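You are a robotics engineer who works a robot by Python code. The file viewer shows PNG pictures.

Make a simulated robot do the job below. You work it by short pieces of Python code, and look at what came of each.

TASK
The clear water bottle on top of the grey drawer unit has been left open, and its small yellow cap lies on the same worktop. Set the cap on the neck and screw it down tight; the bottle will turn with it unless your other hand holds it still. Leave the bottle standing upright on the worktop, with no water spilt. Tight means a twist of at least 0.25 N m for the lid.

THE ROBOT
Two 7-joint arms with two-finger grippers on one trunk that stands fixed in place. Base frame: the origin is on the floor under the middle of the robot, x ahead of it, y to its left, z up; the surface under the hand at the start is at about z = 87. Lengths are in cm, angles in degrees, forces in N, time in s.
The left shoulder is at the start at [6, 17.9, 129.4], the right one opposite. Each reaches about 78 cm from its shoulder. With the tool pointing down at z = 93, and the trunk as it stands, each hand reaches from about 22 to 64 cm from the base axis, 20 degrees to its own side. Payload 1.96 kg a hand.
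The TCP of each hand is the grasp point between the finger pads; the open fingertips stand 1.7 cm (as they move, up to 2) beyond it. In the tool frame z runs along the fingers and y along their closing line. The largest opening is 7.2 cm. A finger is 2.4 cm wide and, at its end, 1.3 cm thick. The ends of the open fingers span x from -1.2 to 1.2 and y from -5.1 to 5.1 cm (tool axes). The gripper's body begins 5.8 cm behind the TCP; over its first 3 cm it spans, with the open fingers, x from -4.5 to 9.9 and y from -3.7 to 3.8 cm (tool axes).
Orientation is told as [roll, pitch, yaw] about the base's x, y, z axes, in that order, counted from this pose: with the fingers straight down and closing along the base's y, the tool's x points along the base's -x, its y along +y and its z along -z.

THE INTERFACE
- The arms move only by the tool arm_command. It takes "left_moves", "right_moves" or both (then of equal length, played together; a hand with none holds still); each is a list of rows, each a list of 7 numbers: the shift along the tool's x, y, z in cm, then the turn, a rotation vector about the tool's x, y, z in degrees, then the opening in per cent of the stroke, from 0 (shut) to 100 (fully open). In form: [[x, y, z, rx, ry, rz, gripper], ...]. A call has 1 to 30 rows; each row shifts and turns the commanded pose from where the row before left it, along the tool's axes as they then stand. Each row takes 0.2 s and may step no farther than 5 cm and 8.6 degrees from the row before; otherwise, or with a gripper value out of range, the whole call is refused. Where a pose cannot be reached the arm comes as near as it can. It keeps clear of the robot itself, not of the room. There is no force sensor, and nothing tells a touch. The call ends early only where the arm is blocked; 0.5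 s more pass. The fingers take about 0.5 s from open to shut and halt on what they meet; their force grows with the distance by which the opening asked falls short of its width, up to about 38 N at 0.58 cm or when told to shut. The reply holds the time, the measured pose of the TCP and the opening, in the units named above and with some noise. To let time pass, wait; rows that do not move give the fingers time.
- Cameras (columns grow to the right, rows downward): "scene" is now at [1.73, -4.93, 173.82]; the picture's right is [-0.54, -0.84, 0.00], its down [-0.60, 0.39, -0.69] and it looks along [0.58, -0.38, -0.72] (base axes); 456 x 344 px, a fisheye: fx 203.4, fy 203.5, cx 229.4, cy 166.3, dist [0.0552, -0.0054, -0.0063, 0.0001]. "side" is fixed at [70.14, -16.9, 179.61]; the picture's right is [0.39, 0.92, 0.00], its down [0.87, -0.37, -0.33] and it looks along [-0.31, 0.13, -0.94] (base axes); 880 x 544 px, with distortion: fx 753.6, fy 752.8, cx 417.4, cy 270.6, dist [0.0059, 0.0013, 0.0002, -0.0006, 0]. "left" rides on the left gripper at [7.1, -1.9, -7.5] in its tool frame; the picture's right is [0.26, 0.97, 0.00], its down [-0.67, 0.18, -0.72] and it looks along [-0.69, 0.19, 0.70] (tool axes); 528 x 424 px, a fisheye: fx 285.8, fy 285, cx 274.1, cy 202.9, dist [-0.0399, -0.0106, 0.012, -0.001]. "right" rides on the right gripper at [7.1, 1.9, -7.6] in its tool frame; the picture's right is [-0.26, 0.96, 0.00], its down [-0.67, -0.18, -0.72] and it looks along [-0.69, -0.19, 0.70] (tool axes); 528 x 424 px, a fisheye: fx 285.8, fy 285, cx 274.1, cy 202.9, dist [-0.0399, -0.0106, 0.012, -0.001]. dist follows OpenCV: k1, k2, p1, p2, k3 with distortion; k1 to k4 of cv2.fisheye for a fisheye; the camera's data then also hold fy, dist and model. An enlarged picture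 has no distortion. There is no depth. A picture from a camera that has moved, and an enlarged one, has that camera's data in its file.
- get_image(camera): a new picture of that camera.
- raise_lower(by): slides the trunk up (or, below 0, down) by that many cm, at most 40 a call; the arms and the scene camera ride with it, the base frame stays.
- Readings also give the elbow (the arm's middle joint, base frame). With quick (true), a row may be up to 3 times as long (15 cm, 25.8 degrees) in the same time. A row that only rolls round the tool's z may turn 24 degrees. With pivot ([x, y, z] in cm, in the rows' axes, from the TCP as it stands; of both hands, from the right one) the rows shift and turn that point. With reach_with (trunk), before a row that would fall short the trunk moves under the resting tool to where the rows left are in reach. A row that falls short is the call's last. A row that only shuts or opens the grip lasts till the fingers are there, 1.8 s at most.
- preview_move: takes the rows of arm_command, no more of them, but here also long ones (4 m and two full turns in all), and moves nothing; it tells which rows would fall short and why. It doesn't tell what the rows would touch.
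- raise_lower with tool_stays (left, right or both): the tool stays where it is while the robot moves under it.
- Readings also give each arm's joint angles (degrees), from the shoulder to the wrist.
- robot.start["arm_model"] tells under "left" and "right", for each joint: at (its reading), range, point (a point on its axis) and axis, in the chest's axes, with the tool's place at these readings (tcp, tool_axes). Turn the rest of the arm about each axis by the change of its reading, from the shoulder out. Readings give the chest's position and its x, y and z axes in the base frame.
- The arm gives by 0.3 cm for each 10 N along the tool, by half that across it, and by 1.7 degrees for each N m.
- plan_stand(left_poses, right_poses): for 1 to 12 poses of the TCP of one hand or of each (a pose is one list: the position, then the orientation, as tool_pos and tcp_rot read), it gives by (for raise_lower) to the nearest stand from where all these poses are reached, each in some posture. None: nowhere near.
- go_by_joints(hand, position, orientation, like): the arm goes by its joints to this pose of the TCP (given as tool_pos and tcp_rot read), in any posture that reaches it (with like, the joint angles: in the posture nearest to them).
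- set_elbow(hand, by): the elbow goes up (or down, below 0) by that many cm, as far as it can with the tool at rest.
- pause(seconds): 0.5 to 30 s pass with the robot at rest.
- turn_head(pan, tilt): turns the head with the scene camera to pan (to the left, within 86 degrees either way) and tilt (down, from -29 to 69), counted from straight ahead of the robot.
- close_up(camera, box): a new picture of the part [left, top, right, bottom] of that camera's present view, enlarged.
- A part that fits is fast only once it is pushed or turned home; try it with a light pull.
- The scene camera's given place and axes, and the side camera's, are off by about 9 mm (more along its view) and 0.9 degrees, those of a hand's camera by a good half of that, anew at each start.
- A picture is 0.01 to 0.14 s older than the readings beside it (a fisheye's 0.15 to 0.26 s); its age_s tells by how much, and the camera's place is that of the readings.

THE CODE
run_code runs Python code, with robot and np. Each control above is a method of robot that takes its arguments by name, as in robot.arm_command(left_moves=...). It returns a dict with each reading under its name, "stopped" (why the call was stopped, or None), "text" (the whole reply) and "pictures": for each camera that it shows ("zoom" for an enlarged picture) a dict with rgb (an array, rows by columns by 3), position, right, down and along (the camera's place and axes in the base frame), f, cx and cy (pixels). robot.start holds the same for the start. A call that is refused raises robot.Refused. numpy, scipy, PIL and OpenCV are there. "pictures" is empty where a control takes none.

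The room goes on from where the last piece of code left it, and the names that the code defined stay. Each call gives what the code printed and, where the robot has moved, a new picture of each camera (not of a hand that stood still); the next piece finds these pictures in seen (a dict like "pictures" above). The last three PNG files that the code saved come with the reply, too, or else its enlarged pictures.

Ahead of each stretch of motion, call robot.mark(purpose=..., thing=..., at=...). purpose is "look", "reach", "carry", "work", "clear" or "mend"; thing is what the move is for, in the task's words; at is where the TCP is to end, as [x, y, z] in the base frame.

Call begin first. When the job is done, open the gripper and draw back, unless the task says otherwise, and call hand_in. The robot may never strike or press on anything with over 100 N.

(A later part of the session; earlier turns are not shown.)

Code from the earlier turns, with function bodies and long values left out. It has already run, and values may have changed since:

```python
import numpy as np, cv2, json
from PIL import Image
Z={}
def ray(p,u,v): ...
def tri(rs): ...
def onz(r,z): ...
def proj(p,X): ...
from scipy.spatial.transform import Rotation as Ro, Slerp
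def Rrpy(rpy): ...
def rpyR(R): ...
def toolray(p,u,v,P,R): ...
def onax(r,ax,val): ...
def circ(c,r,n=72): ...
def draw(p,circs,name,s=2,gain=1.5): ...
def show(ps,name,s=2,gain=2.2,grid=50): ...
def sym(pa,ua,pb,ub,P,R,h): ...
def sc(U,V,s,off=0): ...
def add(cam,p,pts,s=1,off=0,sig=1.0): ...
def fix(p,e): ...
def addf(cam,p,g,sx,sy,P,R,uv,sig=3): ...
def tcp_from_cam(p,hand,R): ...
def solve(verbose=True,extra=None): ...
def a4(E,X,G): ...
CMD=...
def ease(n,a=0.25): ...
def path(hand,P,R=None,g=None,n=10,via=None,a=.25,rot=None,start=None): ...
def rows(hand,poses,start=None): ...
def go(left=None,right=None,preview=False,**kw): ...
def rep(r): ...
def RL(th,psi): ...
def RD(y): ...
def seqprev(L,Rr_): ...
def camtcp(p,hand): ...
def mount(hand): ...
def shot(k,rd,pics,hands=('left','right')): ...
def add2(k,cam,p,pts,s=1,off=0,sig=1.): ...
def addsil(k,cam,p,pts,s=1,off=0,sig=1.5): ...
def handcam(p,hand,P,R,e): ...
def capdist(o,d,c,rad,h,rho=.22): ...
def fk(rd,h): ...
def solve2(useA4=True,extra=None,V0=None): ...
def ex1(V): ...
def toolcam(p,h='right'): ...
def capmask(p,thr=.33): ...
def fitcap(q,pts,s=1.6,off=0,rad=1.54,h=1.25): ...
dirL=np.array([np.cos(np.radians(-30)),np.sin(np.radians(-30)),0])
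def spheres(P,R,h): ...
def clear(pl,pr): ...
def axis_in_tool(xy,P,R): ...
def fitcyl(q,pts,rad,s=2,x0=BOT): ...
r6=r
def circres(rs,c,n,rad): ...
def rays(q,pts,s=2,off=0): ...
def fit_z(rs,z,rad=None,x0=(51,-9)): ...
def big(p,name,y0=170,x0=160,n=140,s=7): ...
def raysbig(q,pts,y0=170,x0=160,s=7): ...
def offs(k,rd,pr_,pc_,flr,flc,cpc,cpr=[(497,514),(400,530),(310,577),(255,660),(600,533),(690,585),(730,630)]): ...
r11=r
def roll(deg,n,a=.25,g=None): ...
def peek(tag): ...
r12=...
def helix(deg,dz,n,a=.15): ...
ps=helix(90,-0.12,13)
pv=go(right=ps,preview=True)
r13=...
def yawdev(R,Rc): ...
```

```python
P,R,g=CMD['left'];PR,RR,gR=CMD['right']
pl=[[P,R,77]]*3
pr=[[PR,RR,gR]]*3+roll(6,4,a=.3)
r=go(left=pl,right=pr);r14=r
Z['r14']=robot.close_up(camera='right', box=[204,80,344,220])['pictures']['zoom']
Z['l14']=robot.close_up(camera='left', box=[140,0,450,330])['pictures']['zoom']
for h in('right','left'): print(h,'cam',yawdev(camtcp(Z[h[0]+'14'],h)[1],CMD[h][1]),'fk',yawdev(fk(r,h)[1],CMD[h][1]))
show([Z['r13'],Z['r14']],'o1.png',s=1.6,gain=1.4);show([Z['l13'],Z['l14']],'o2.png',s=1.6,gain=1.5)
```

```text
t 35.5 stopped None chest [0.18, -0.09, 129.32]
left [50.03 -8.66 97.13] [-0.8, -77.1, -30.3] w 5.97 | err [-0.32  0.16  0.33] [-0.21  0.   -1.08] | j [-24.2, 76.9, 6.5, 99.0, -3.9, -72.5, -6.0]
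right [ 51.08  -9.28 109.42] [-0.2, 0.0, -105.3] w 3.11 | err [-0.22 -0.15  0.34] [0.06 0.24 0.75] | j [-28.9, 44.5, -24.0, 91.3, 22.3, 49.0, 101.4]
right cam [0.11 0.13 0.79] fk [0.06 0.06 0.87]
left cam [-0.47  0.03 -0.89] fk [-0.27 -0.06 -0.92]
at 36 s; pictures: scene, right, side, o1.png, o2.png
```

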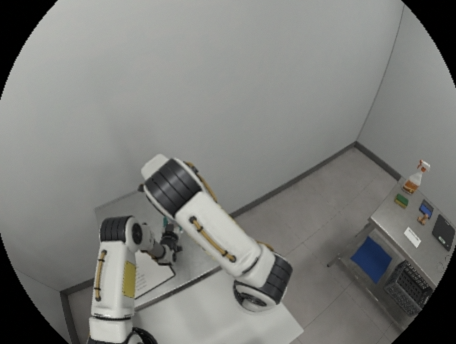

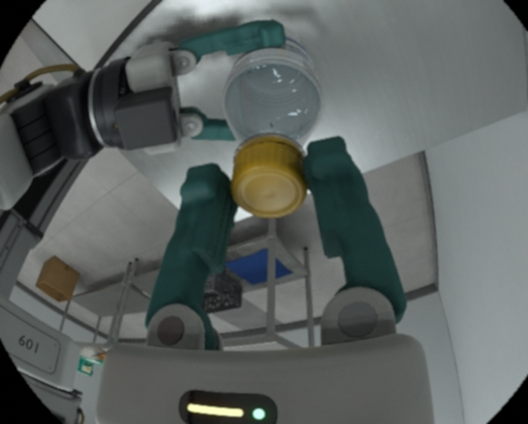

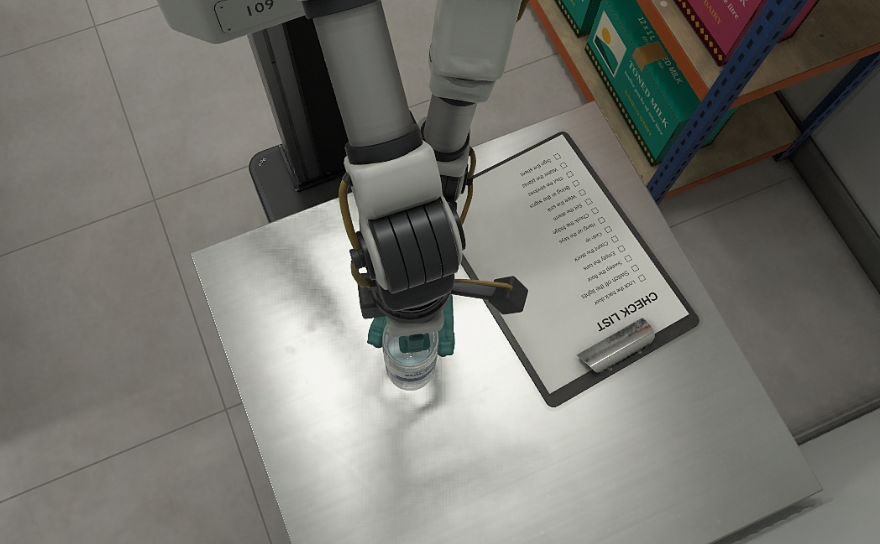

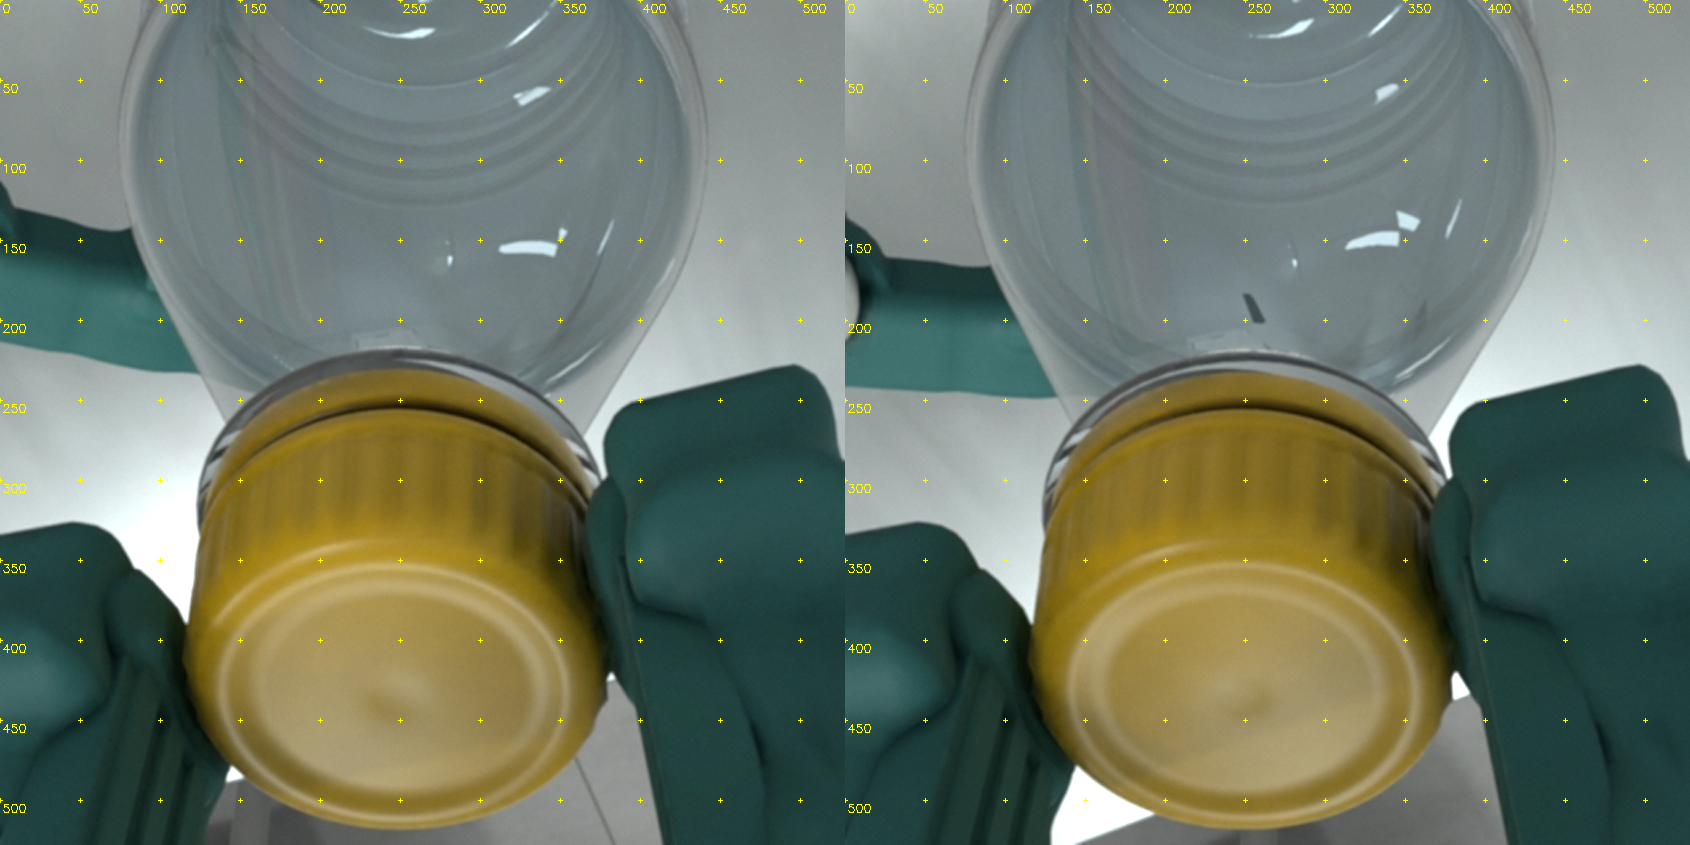

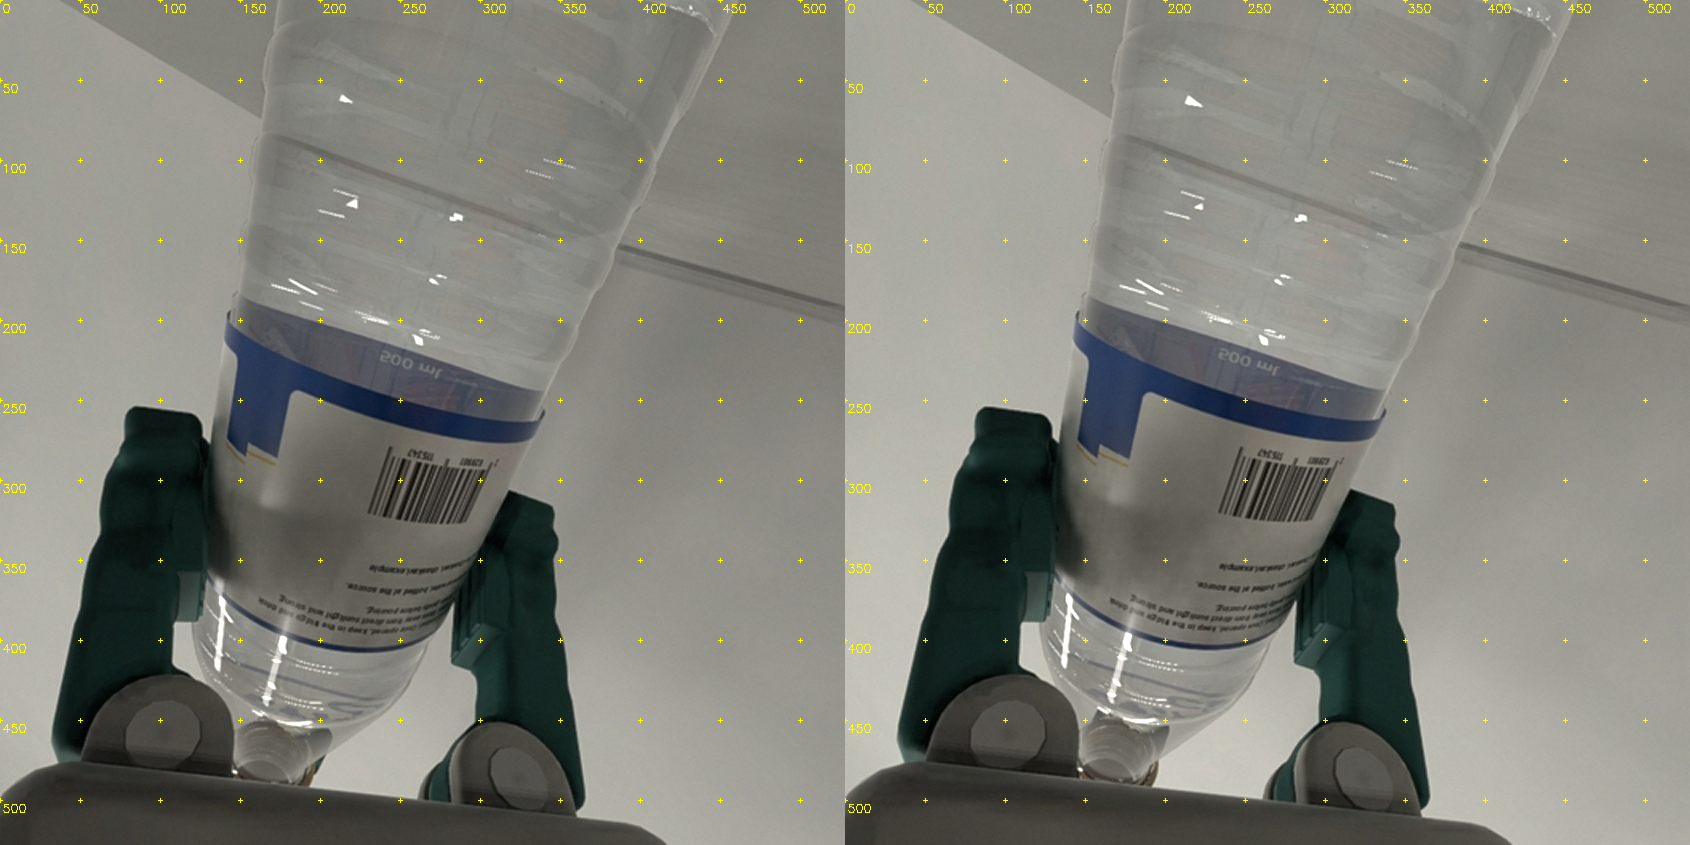

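```python
def unwrap_cap(p):
    q=toolcam(p);im=p['rgb'].astype(np.float32).mean(2)
    th=np.radians(np.arange(-70,100,0.25));out=[]
    for z in np.linspace(1.05,1.95,40):
        P=np.c_[0.02+1.55*np.cos(th),0.02+1.55*np.sin(th),np.full(len(th),z)]
        v=P-q['position'];u=q['cx']+q['f']*(v@q['right'])/(v@q['along']);w=q['cy']+q['f']*(v@q['down'])/(v@q['along'])
        out.append(cv2.remap(im,u[None].astype(np.float32),w[None].astype(np.float32),cv2.INTER_LINEAR)[0])
    a=np.array(out);a=a-cv2.GaussianBlur(a,(0,0),sigmaX=25,sigmaY=0.1)
    return a
U=[unwrap_cap(Z['r'+t]) for t in('11','12','13','14')]
Image.fromarray(cv2.resize(np.clip(np.vstack(U)*12+128,0,255).astype(np.uint8),None,fx=2,fy=3)).save('o1.png')
def unwrap_label(p,c):
    q=toolcam(p,'left');im=p['rgb'].astype(np.float32).mean(2)
    Rl_=RL(13,0);th=np.radians(np.arange(120,260,0.25));out=[]
    for z in np.linspace(-3.6,1,60):
        P=np.c_[c+3.2*np.cos(th),3.2*np.sin(th),np.full(len(th),z)]@Rl_
        v=P-q['position'];u=q['cx']+q['f']*(v@q['right'])/(v@q['along']);w=q['cy']+q['f']*(v@q['down'])/(v@q['along'])
        out.append(cv2.remap(im,u[None].astype(np.float32),w[None].astype(np.float32),cv2.INTER_LINEAR)[0])
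    return np.array(out)
Ls_=[]
for t in('12','13','14'):
    Ls_.append(unwrap_label(Z['l'+t],{'12':.7,'13':.98,'14':1.08}[t]))
Image.fromarray(cv2.resize(np.clip(np.vstack(Ls_)*1.6,0,255).astype(np.uint8),None,fx=2,fy=3)).save('o2.png')
def shift(a,b,sl,m=60):
    sc_=[np.corrcoef(a[sl].ravel(),np.roll(b,-k,1)[sl].ravel())[0,1] for k in range(-m,m+1)];k=int(np.argmax(sc_));return (k-m)*.25,round(max(sc_),2)
sl=(slice(8,30),slice(150,520))
print('cap',shift(U[0],U[1],sl,24),shift(U[1],U[2],sl,24),shift(U[2],U[3],sl,24))
sl=(slice(5,55),slice(100,460))
print('label',shift(Ls_[0],Ls_[1],sl),shift(Ls_[1],Ls_[2],sl))
```

```text
cap (-0.75, np.float64(0.58)) (0.5, np.float64(0.7)) (-0.5, np.float64(0.88))
label (-4.5, np.float64(0.8)) (-1.75, np.float64(0.95))
at 36 s; pictures: o1.png, o2.png
```

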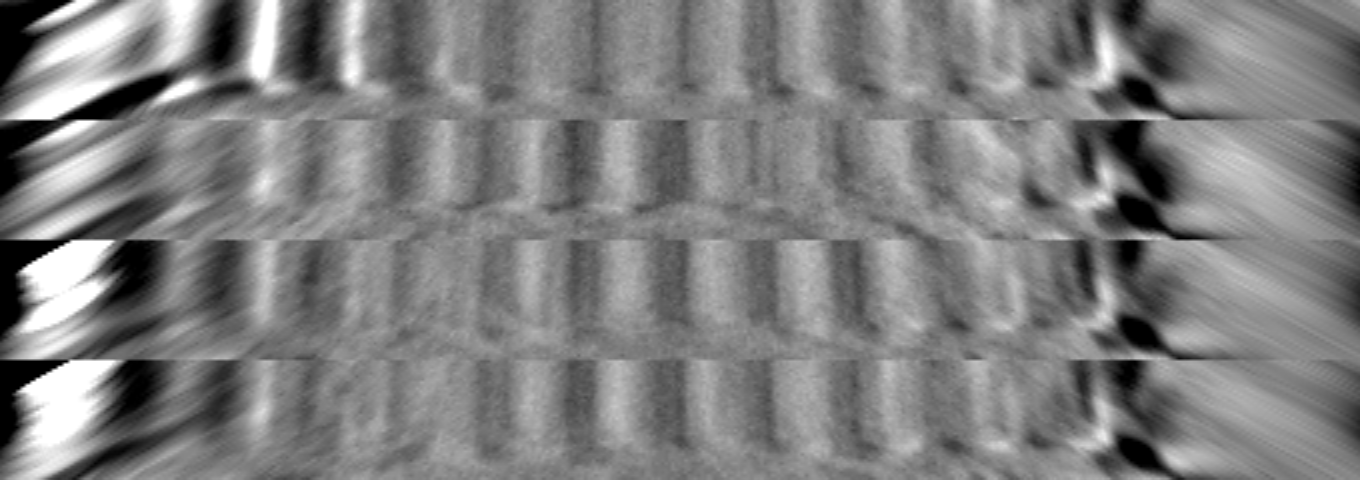

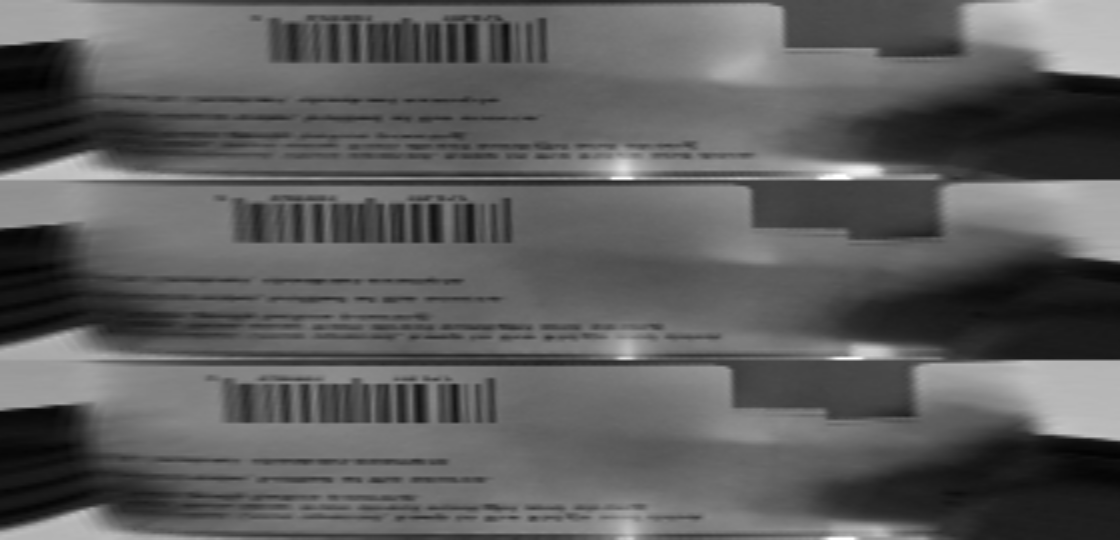

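```python
r=go(right=roll(10,5,a=.3));r15=r
Z['r15']=robot.close_up(camera='right', box=[204,80,344,220])['pictures']['zoom']
Z['l15']=robot.close_up(camera='left', box=[140,0,450,330])['pictures']['zoom']
for h in('right','left'): print(h,'cam',yawdev(camtcp(Z[h[0]+'15'],h)[1],CMD[h][1]),'fk',yawdev(fk(r,h)[1],CMD[h][1]))
U.append(unwrap_cap(Z['r15']));Ls_.append(unwrap_label(Z['l15'],1.15))
print('cap',shift(U[3],U[4],(slice(8,30),slice(150,520)),22),'label',shift(Ls_[2],Ls_[3],(slice(5,55),slice(100,460))))
show([Z['r14'],Z['r15']],'o1.png',s=1.6,gain=1.4);show([Z['l14'],Z['l15']],'o2.png',s=1.6,gain=1.5)
Image.fromarray(cv2.resize(np.clip(np.vstack(U[2:])*12+128,0,255).astype(np.uint8),None,fx=2,fy=3)).save('o3.png')
```

```text
t 36.8 stopped None chest [0.14, 0.01, 129.41]
left [49.93 -8.53 97.03] [-1.9, -77.2, -29.7] w 5.94 | err [-0.42  0.29  0.23] [-0.47  0.04 -1.55] | j [-24.1, 76.9, 6.2, 99.1, -4.8, -72.7, -5.5]
right [ 51.19  -9.25 109.48] [0.0, -0.1, -114.5] w 3.11 | err [-0.11 -0.12  0.4 ] [-0.08  0.09  1.55] | j [-30.5, 45.2, -26.1, 91.0, 24.0, 49.5, 109.9]
right cam [-0.2   0.19  1.35] fk [-0.19  0.05  1.46]
left cam [-0.66  0.04 -1.44] fk [-0.46 -0.13 -1.53]
cap (-0.25, np.float64(0.88)) label (-2.5, np.float64(0.88))
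at 37 s; pictures: scene, right, side, o1.png, o2.png, o3.png
```

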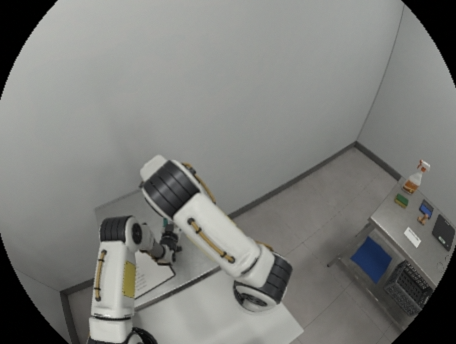

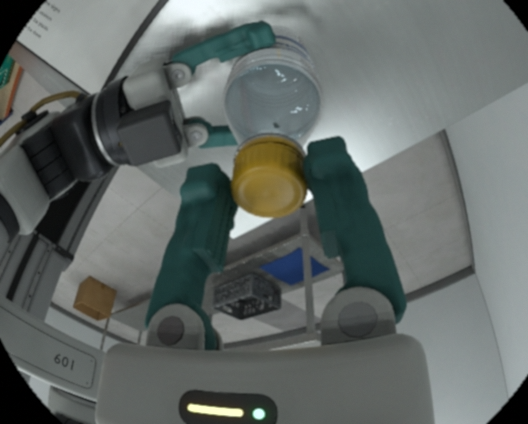

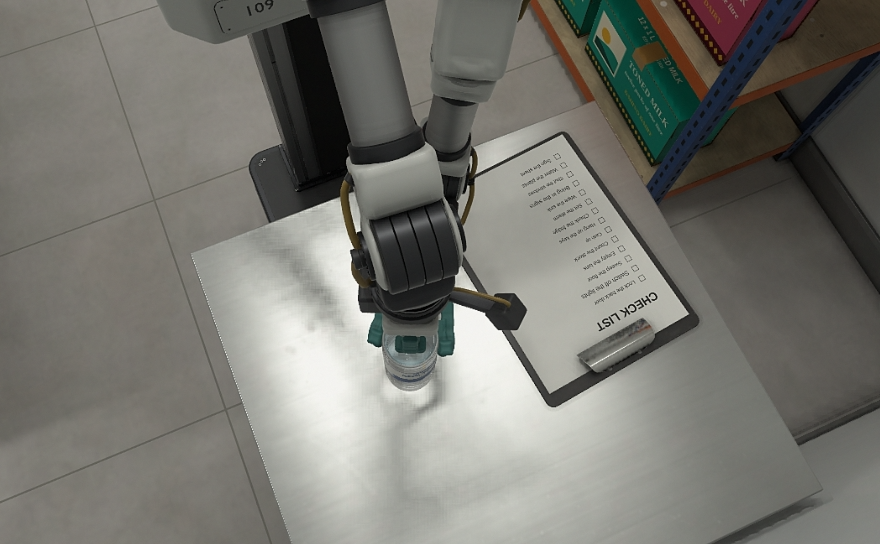

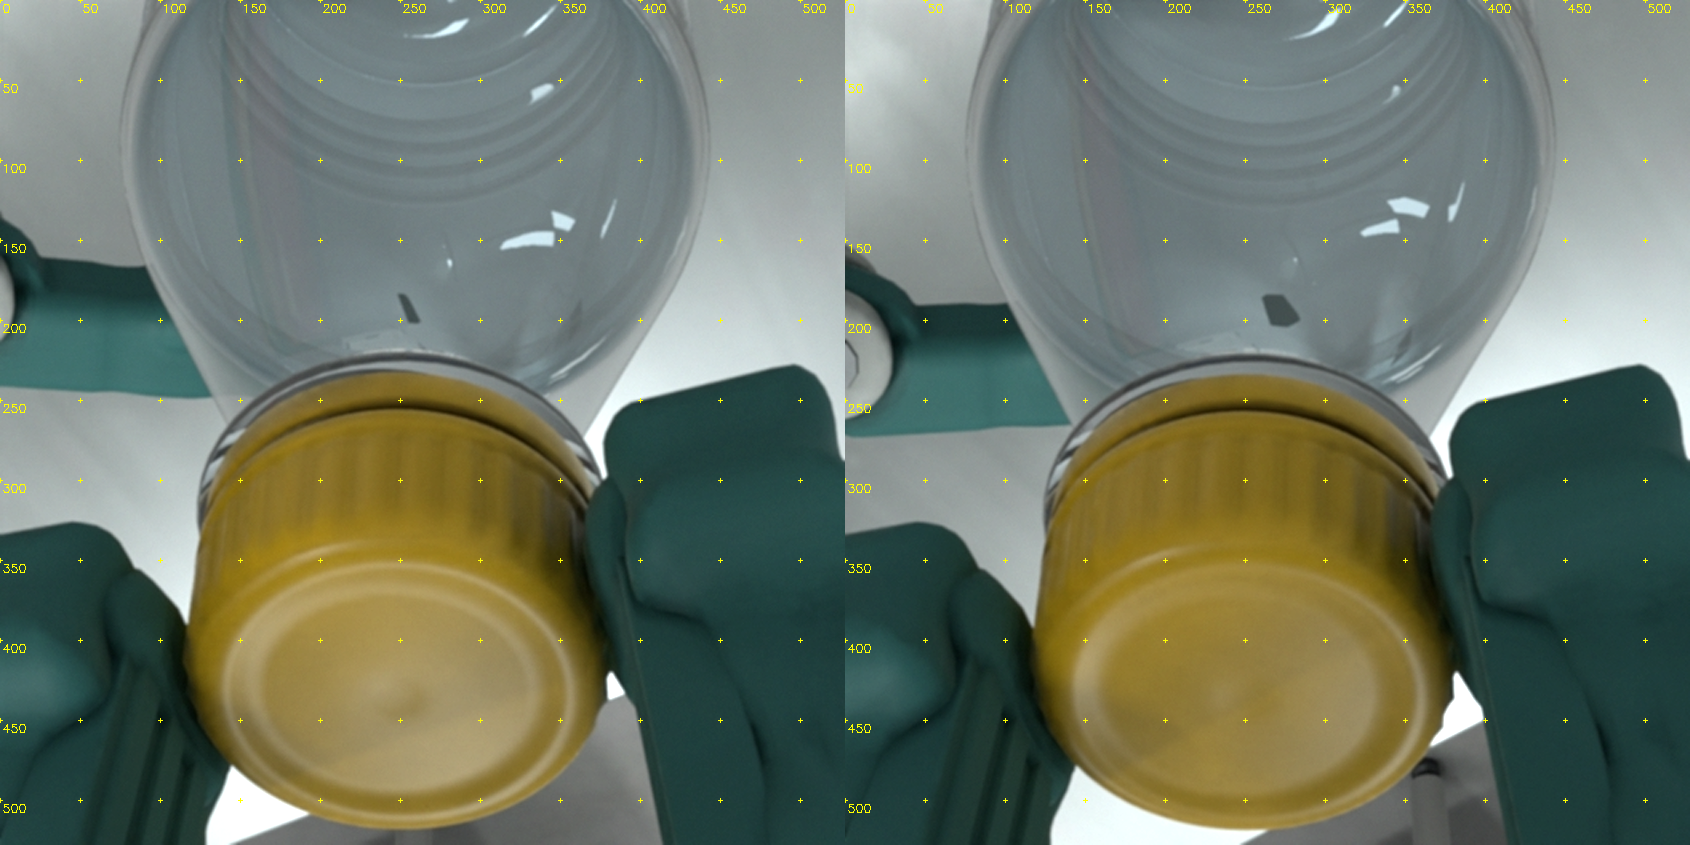

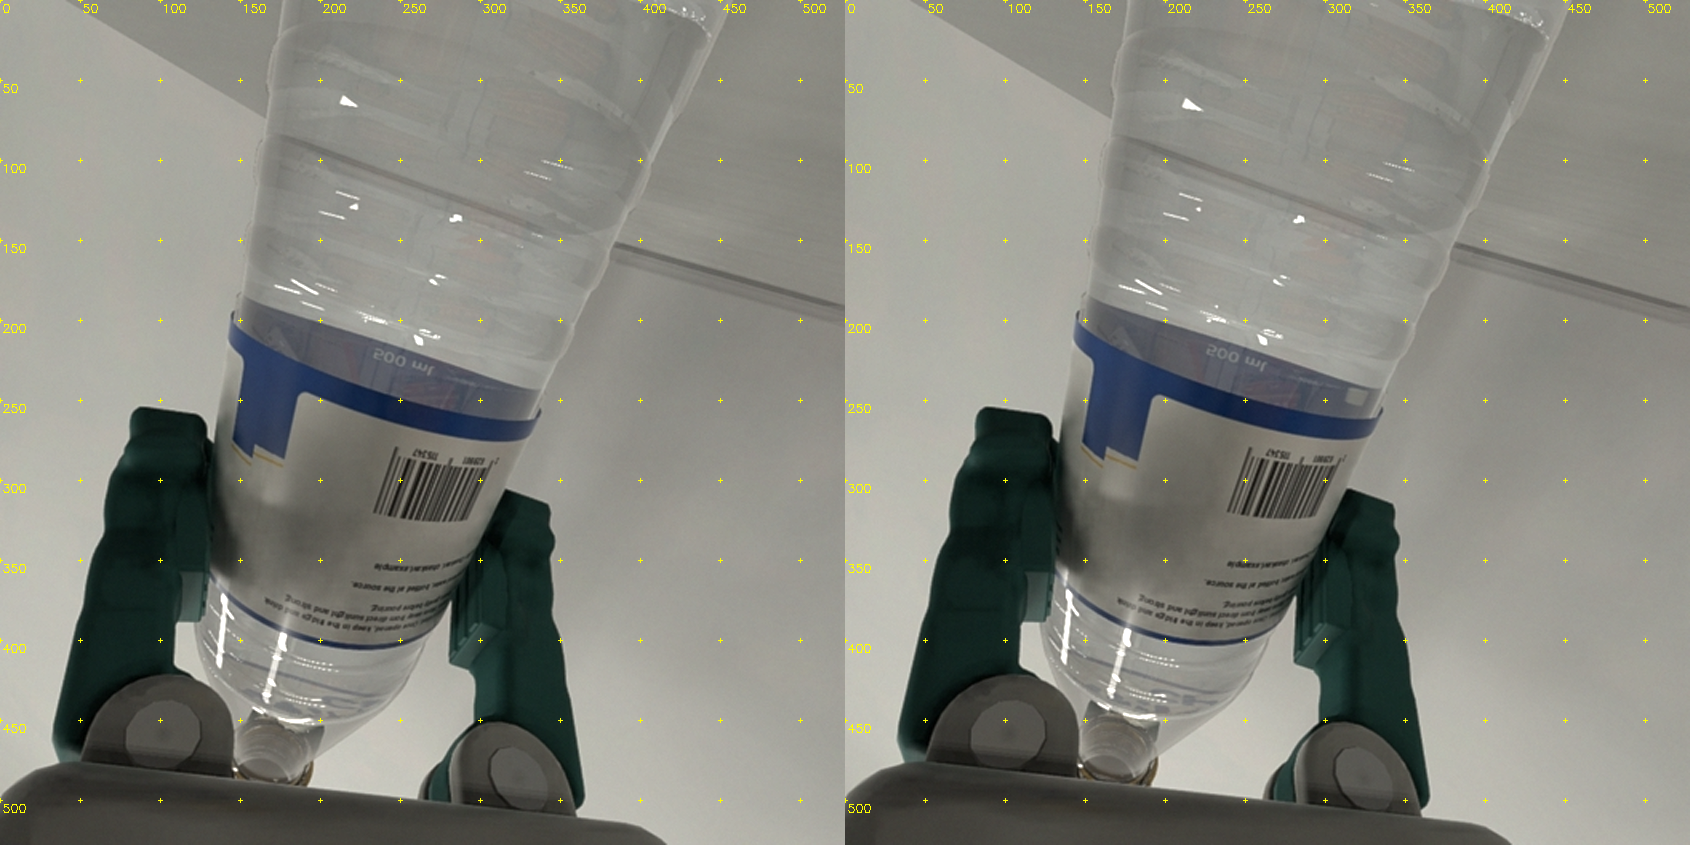

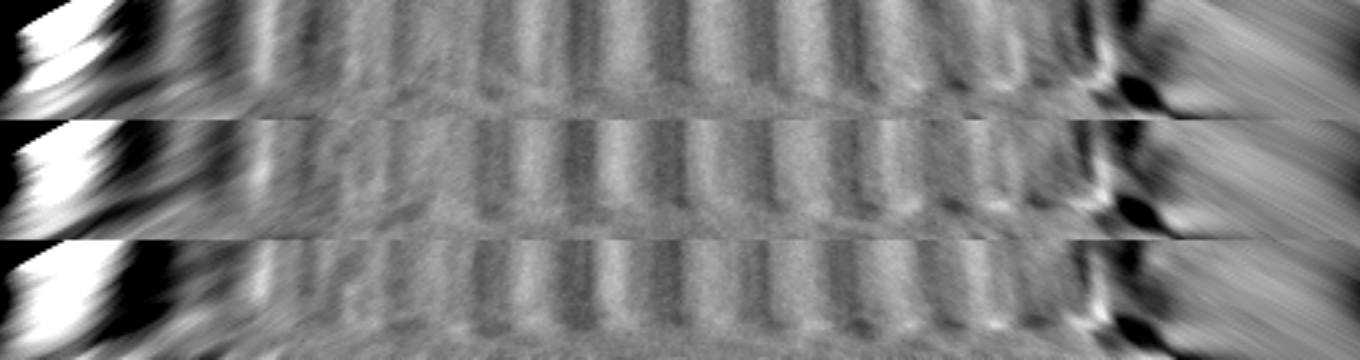

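```python
P,R,g=CMD['left'];PR,RR,gR=CMD['right']
P1_=P-0.42*dirL;PR1=PR+[0,0,0.15]
pl=[[P-0.21*dirL,R,77],[P1_,R,77]]+[[P1_,R,77]]*5+[[P1_,R,100]]*4
pl+=path('left',P1_-10.5*dirL+[0,0,3.5],n=10,via=[P1_-6*dirL],a=.35,start=[P1_,R,100])
pr=[[PR+[0,0,.08],RR,0],[PR1,RR,0]]+[[PR1,RR,70]]*4
pr+=path('right',[42,-20,117],n=13,via=[PR1+[0,0,6],[49,-12,117]],rot=40,a=.35,start=[PR1,RR,70])
print(np.array(clear(pl,pr)));print(np.array([p[0] for p in pr[5:12]]).round(1))
pv=go(pl,pr,preview=True)
if 'every row' in pv['text']:
    robot.mark(purpose='clear',thing='water bottle',at=[41,-3.4,100.5])
    r=go(pl,pr);r16=r
    Z['c16']=robot.close_up(camera='scene', box=[150,190,200,240])['pictures']['zoom']
    Z['s16']=robot.close_up(camera='side', box=[330,285,490,445])['pictures']['zoom']
    Z['l16']=robot.close_up(camera='left', box=[160,20,400,260])['pictures']['zoom']
    show([Z['c16']],'o1.png',s=2,gain=1.5,grid=0);show([Z['s16']],'o2.png',s=1.5,gain=1.1,grid=0);show([Z['l16']],'o3.png',s=2,gain=1.5,grid=0)
```

```text
[ 4.5  4.7  4.7  4.7  4.7  4.7  4.9  5.6  6.7  8.2  9.9 11.5 13.  14.6
 16.2 17.6 17.9 18.  18.  18.  18. ]
[[ 51.3  -9.1 109.2]
 [ 51.3  -9.1 109.5]
 [ 51.3  -9.2 110.2]
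 [ 51.2  -9.3 111.4]
 [ 50.8  -9.7 113. ]
 [ 50.  -10.7 114.7]
 [ 48.7 -12.2 115.7]]
left_moves 21 max step 1.72 0.0
right_moves 21 max step 2.2 4.71
every row is in reach
t 42.5 stopped None chest [0.18, -0.12, 129.25]
left [ 40.75  -3.4  100.37] [0.1, -77.1, -30.2] w 7.21 | err [-0.14 -0.04  0.07] [-0.03 -0.1  -0.1 ] | j [-23.1, 69.5, 6.7, 125.1, -3.1, -91.2, -7.3]
right [ 41.78 -20.1  117.21] [0.0, 0.1, -76.2] w 5.06 | err [-0.22 -0.1   0.21] [ 0.07  0.07 -0.15] | j [-21.5, 16.4, -27.4, 117.5, 10.1, 48.3, 64.4]
at 43 s; pictures: scene, right, left, side, o1.png, o2.png, o3.png
```

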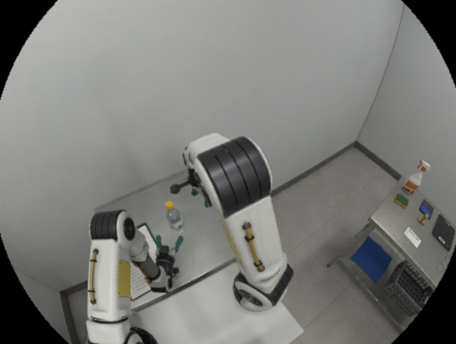

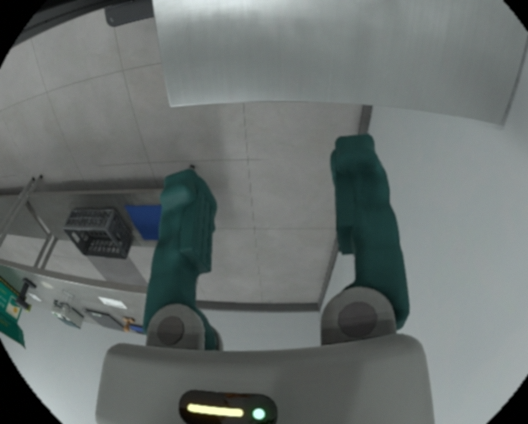

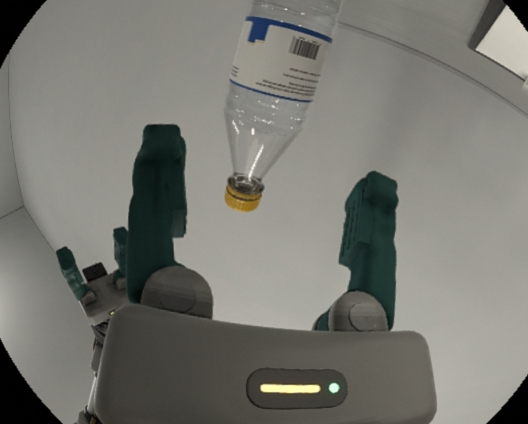

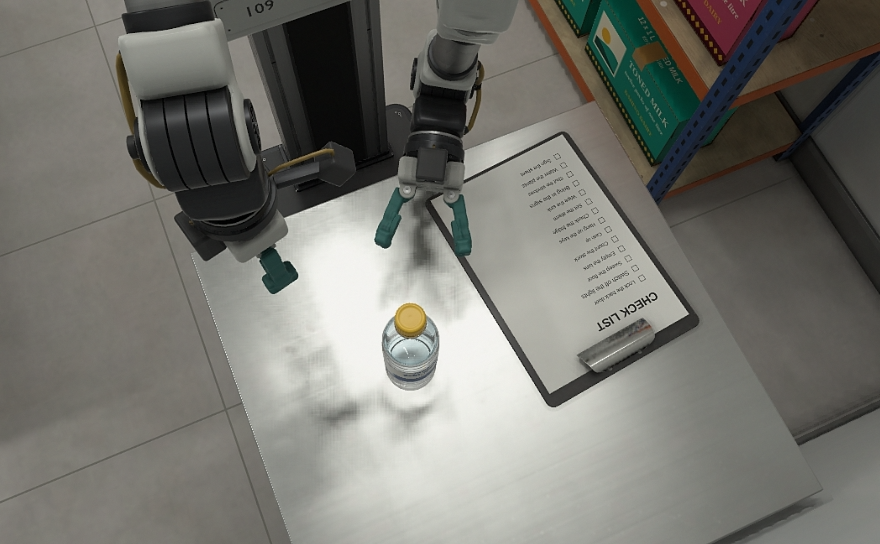

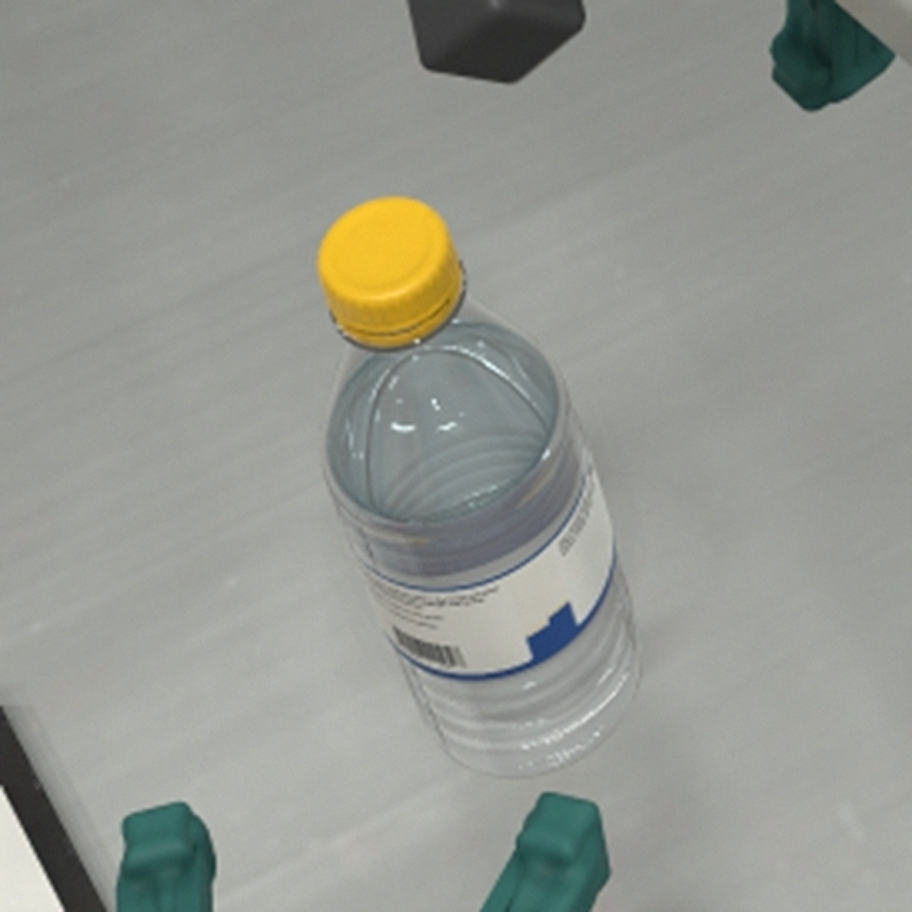

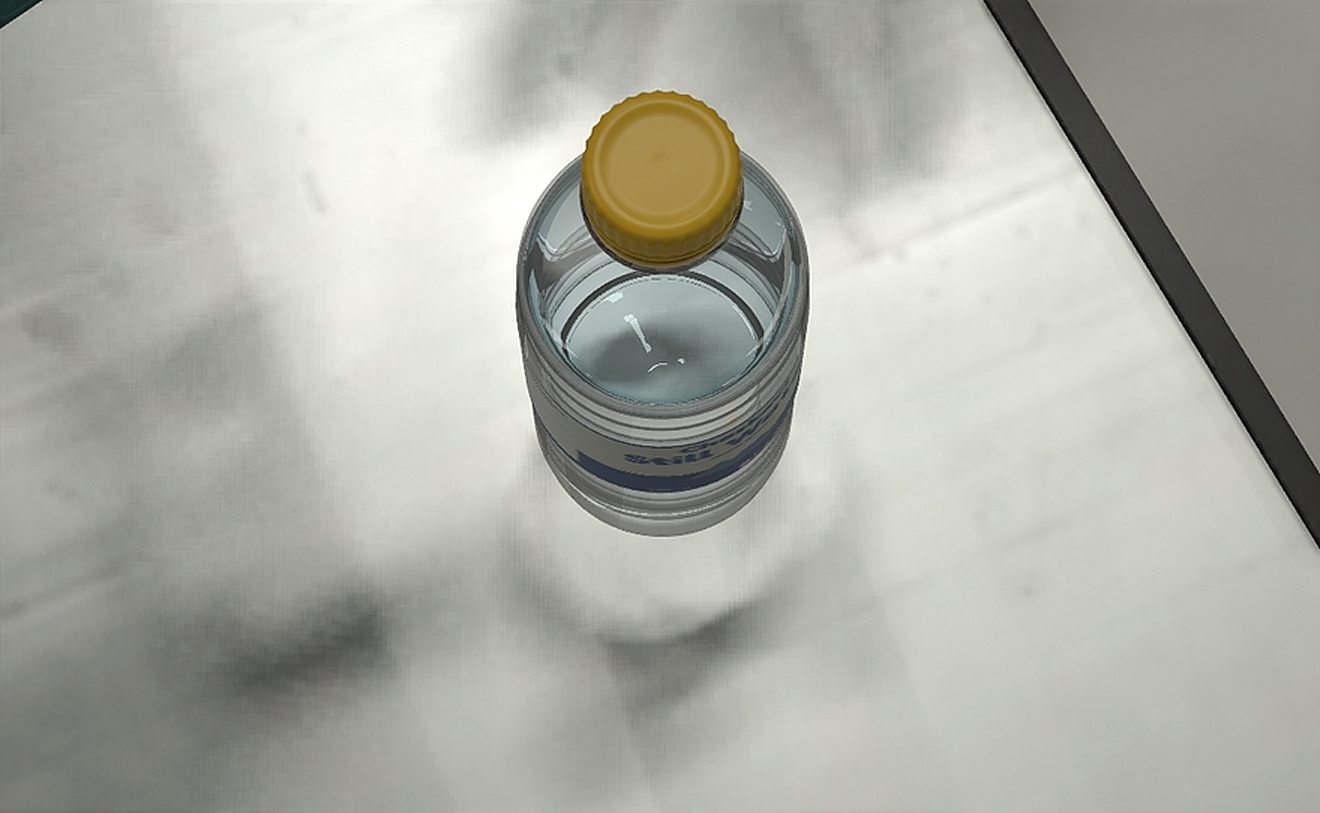

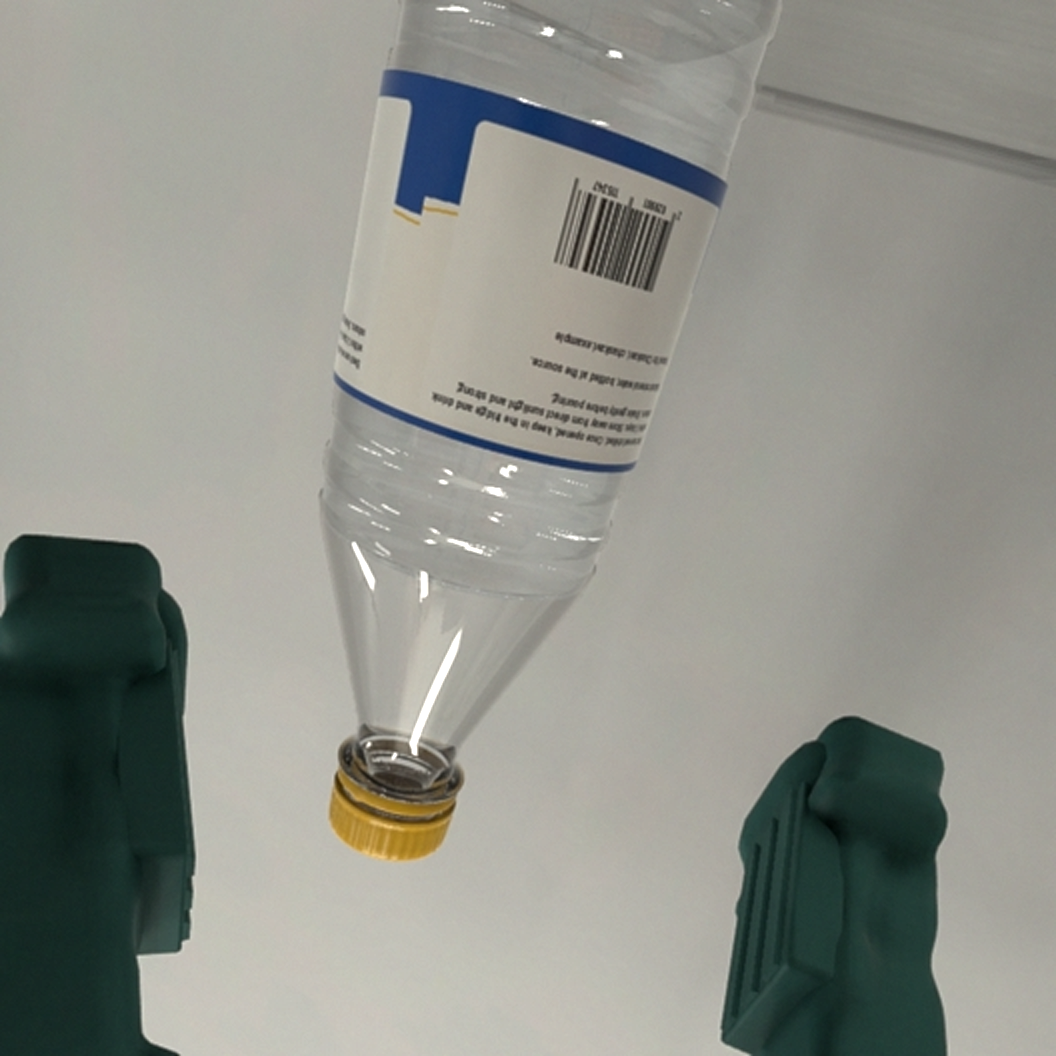

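Request:
hand_in()

```text
Handed in.
```

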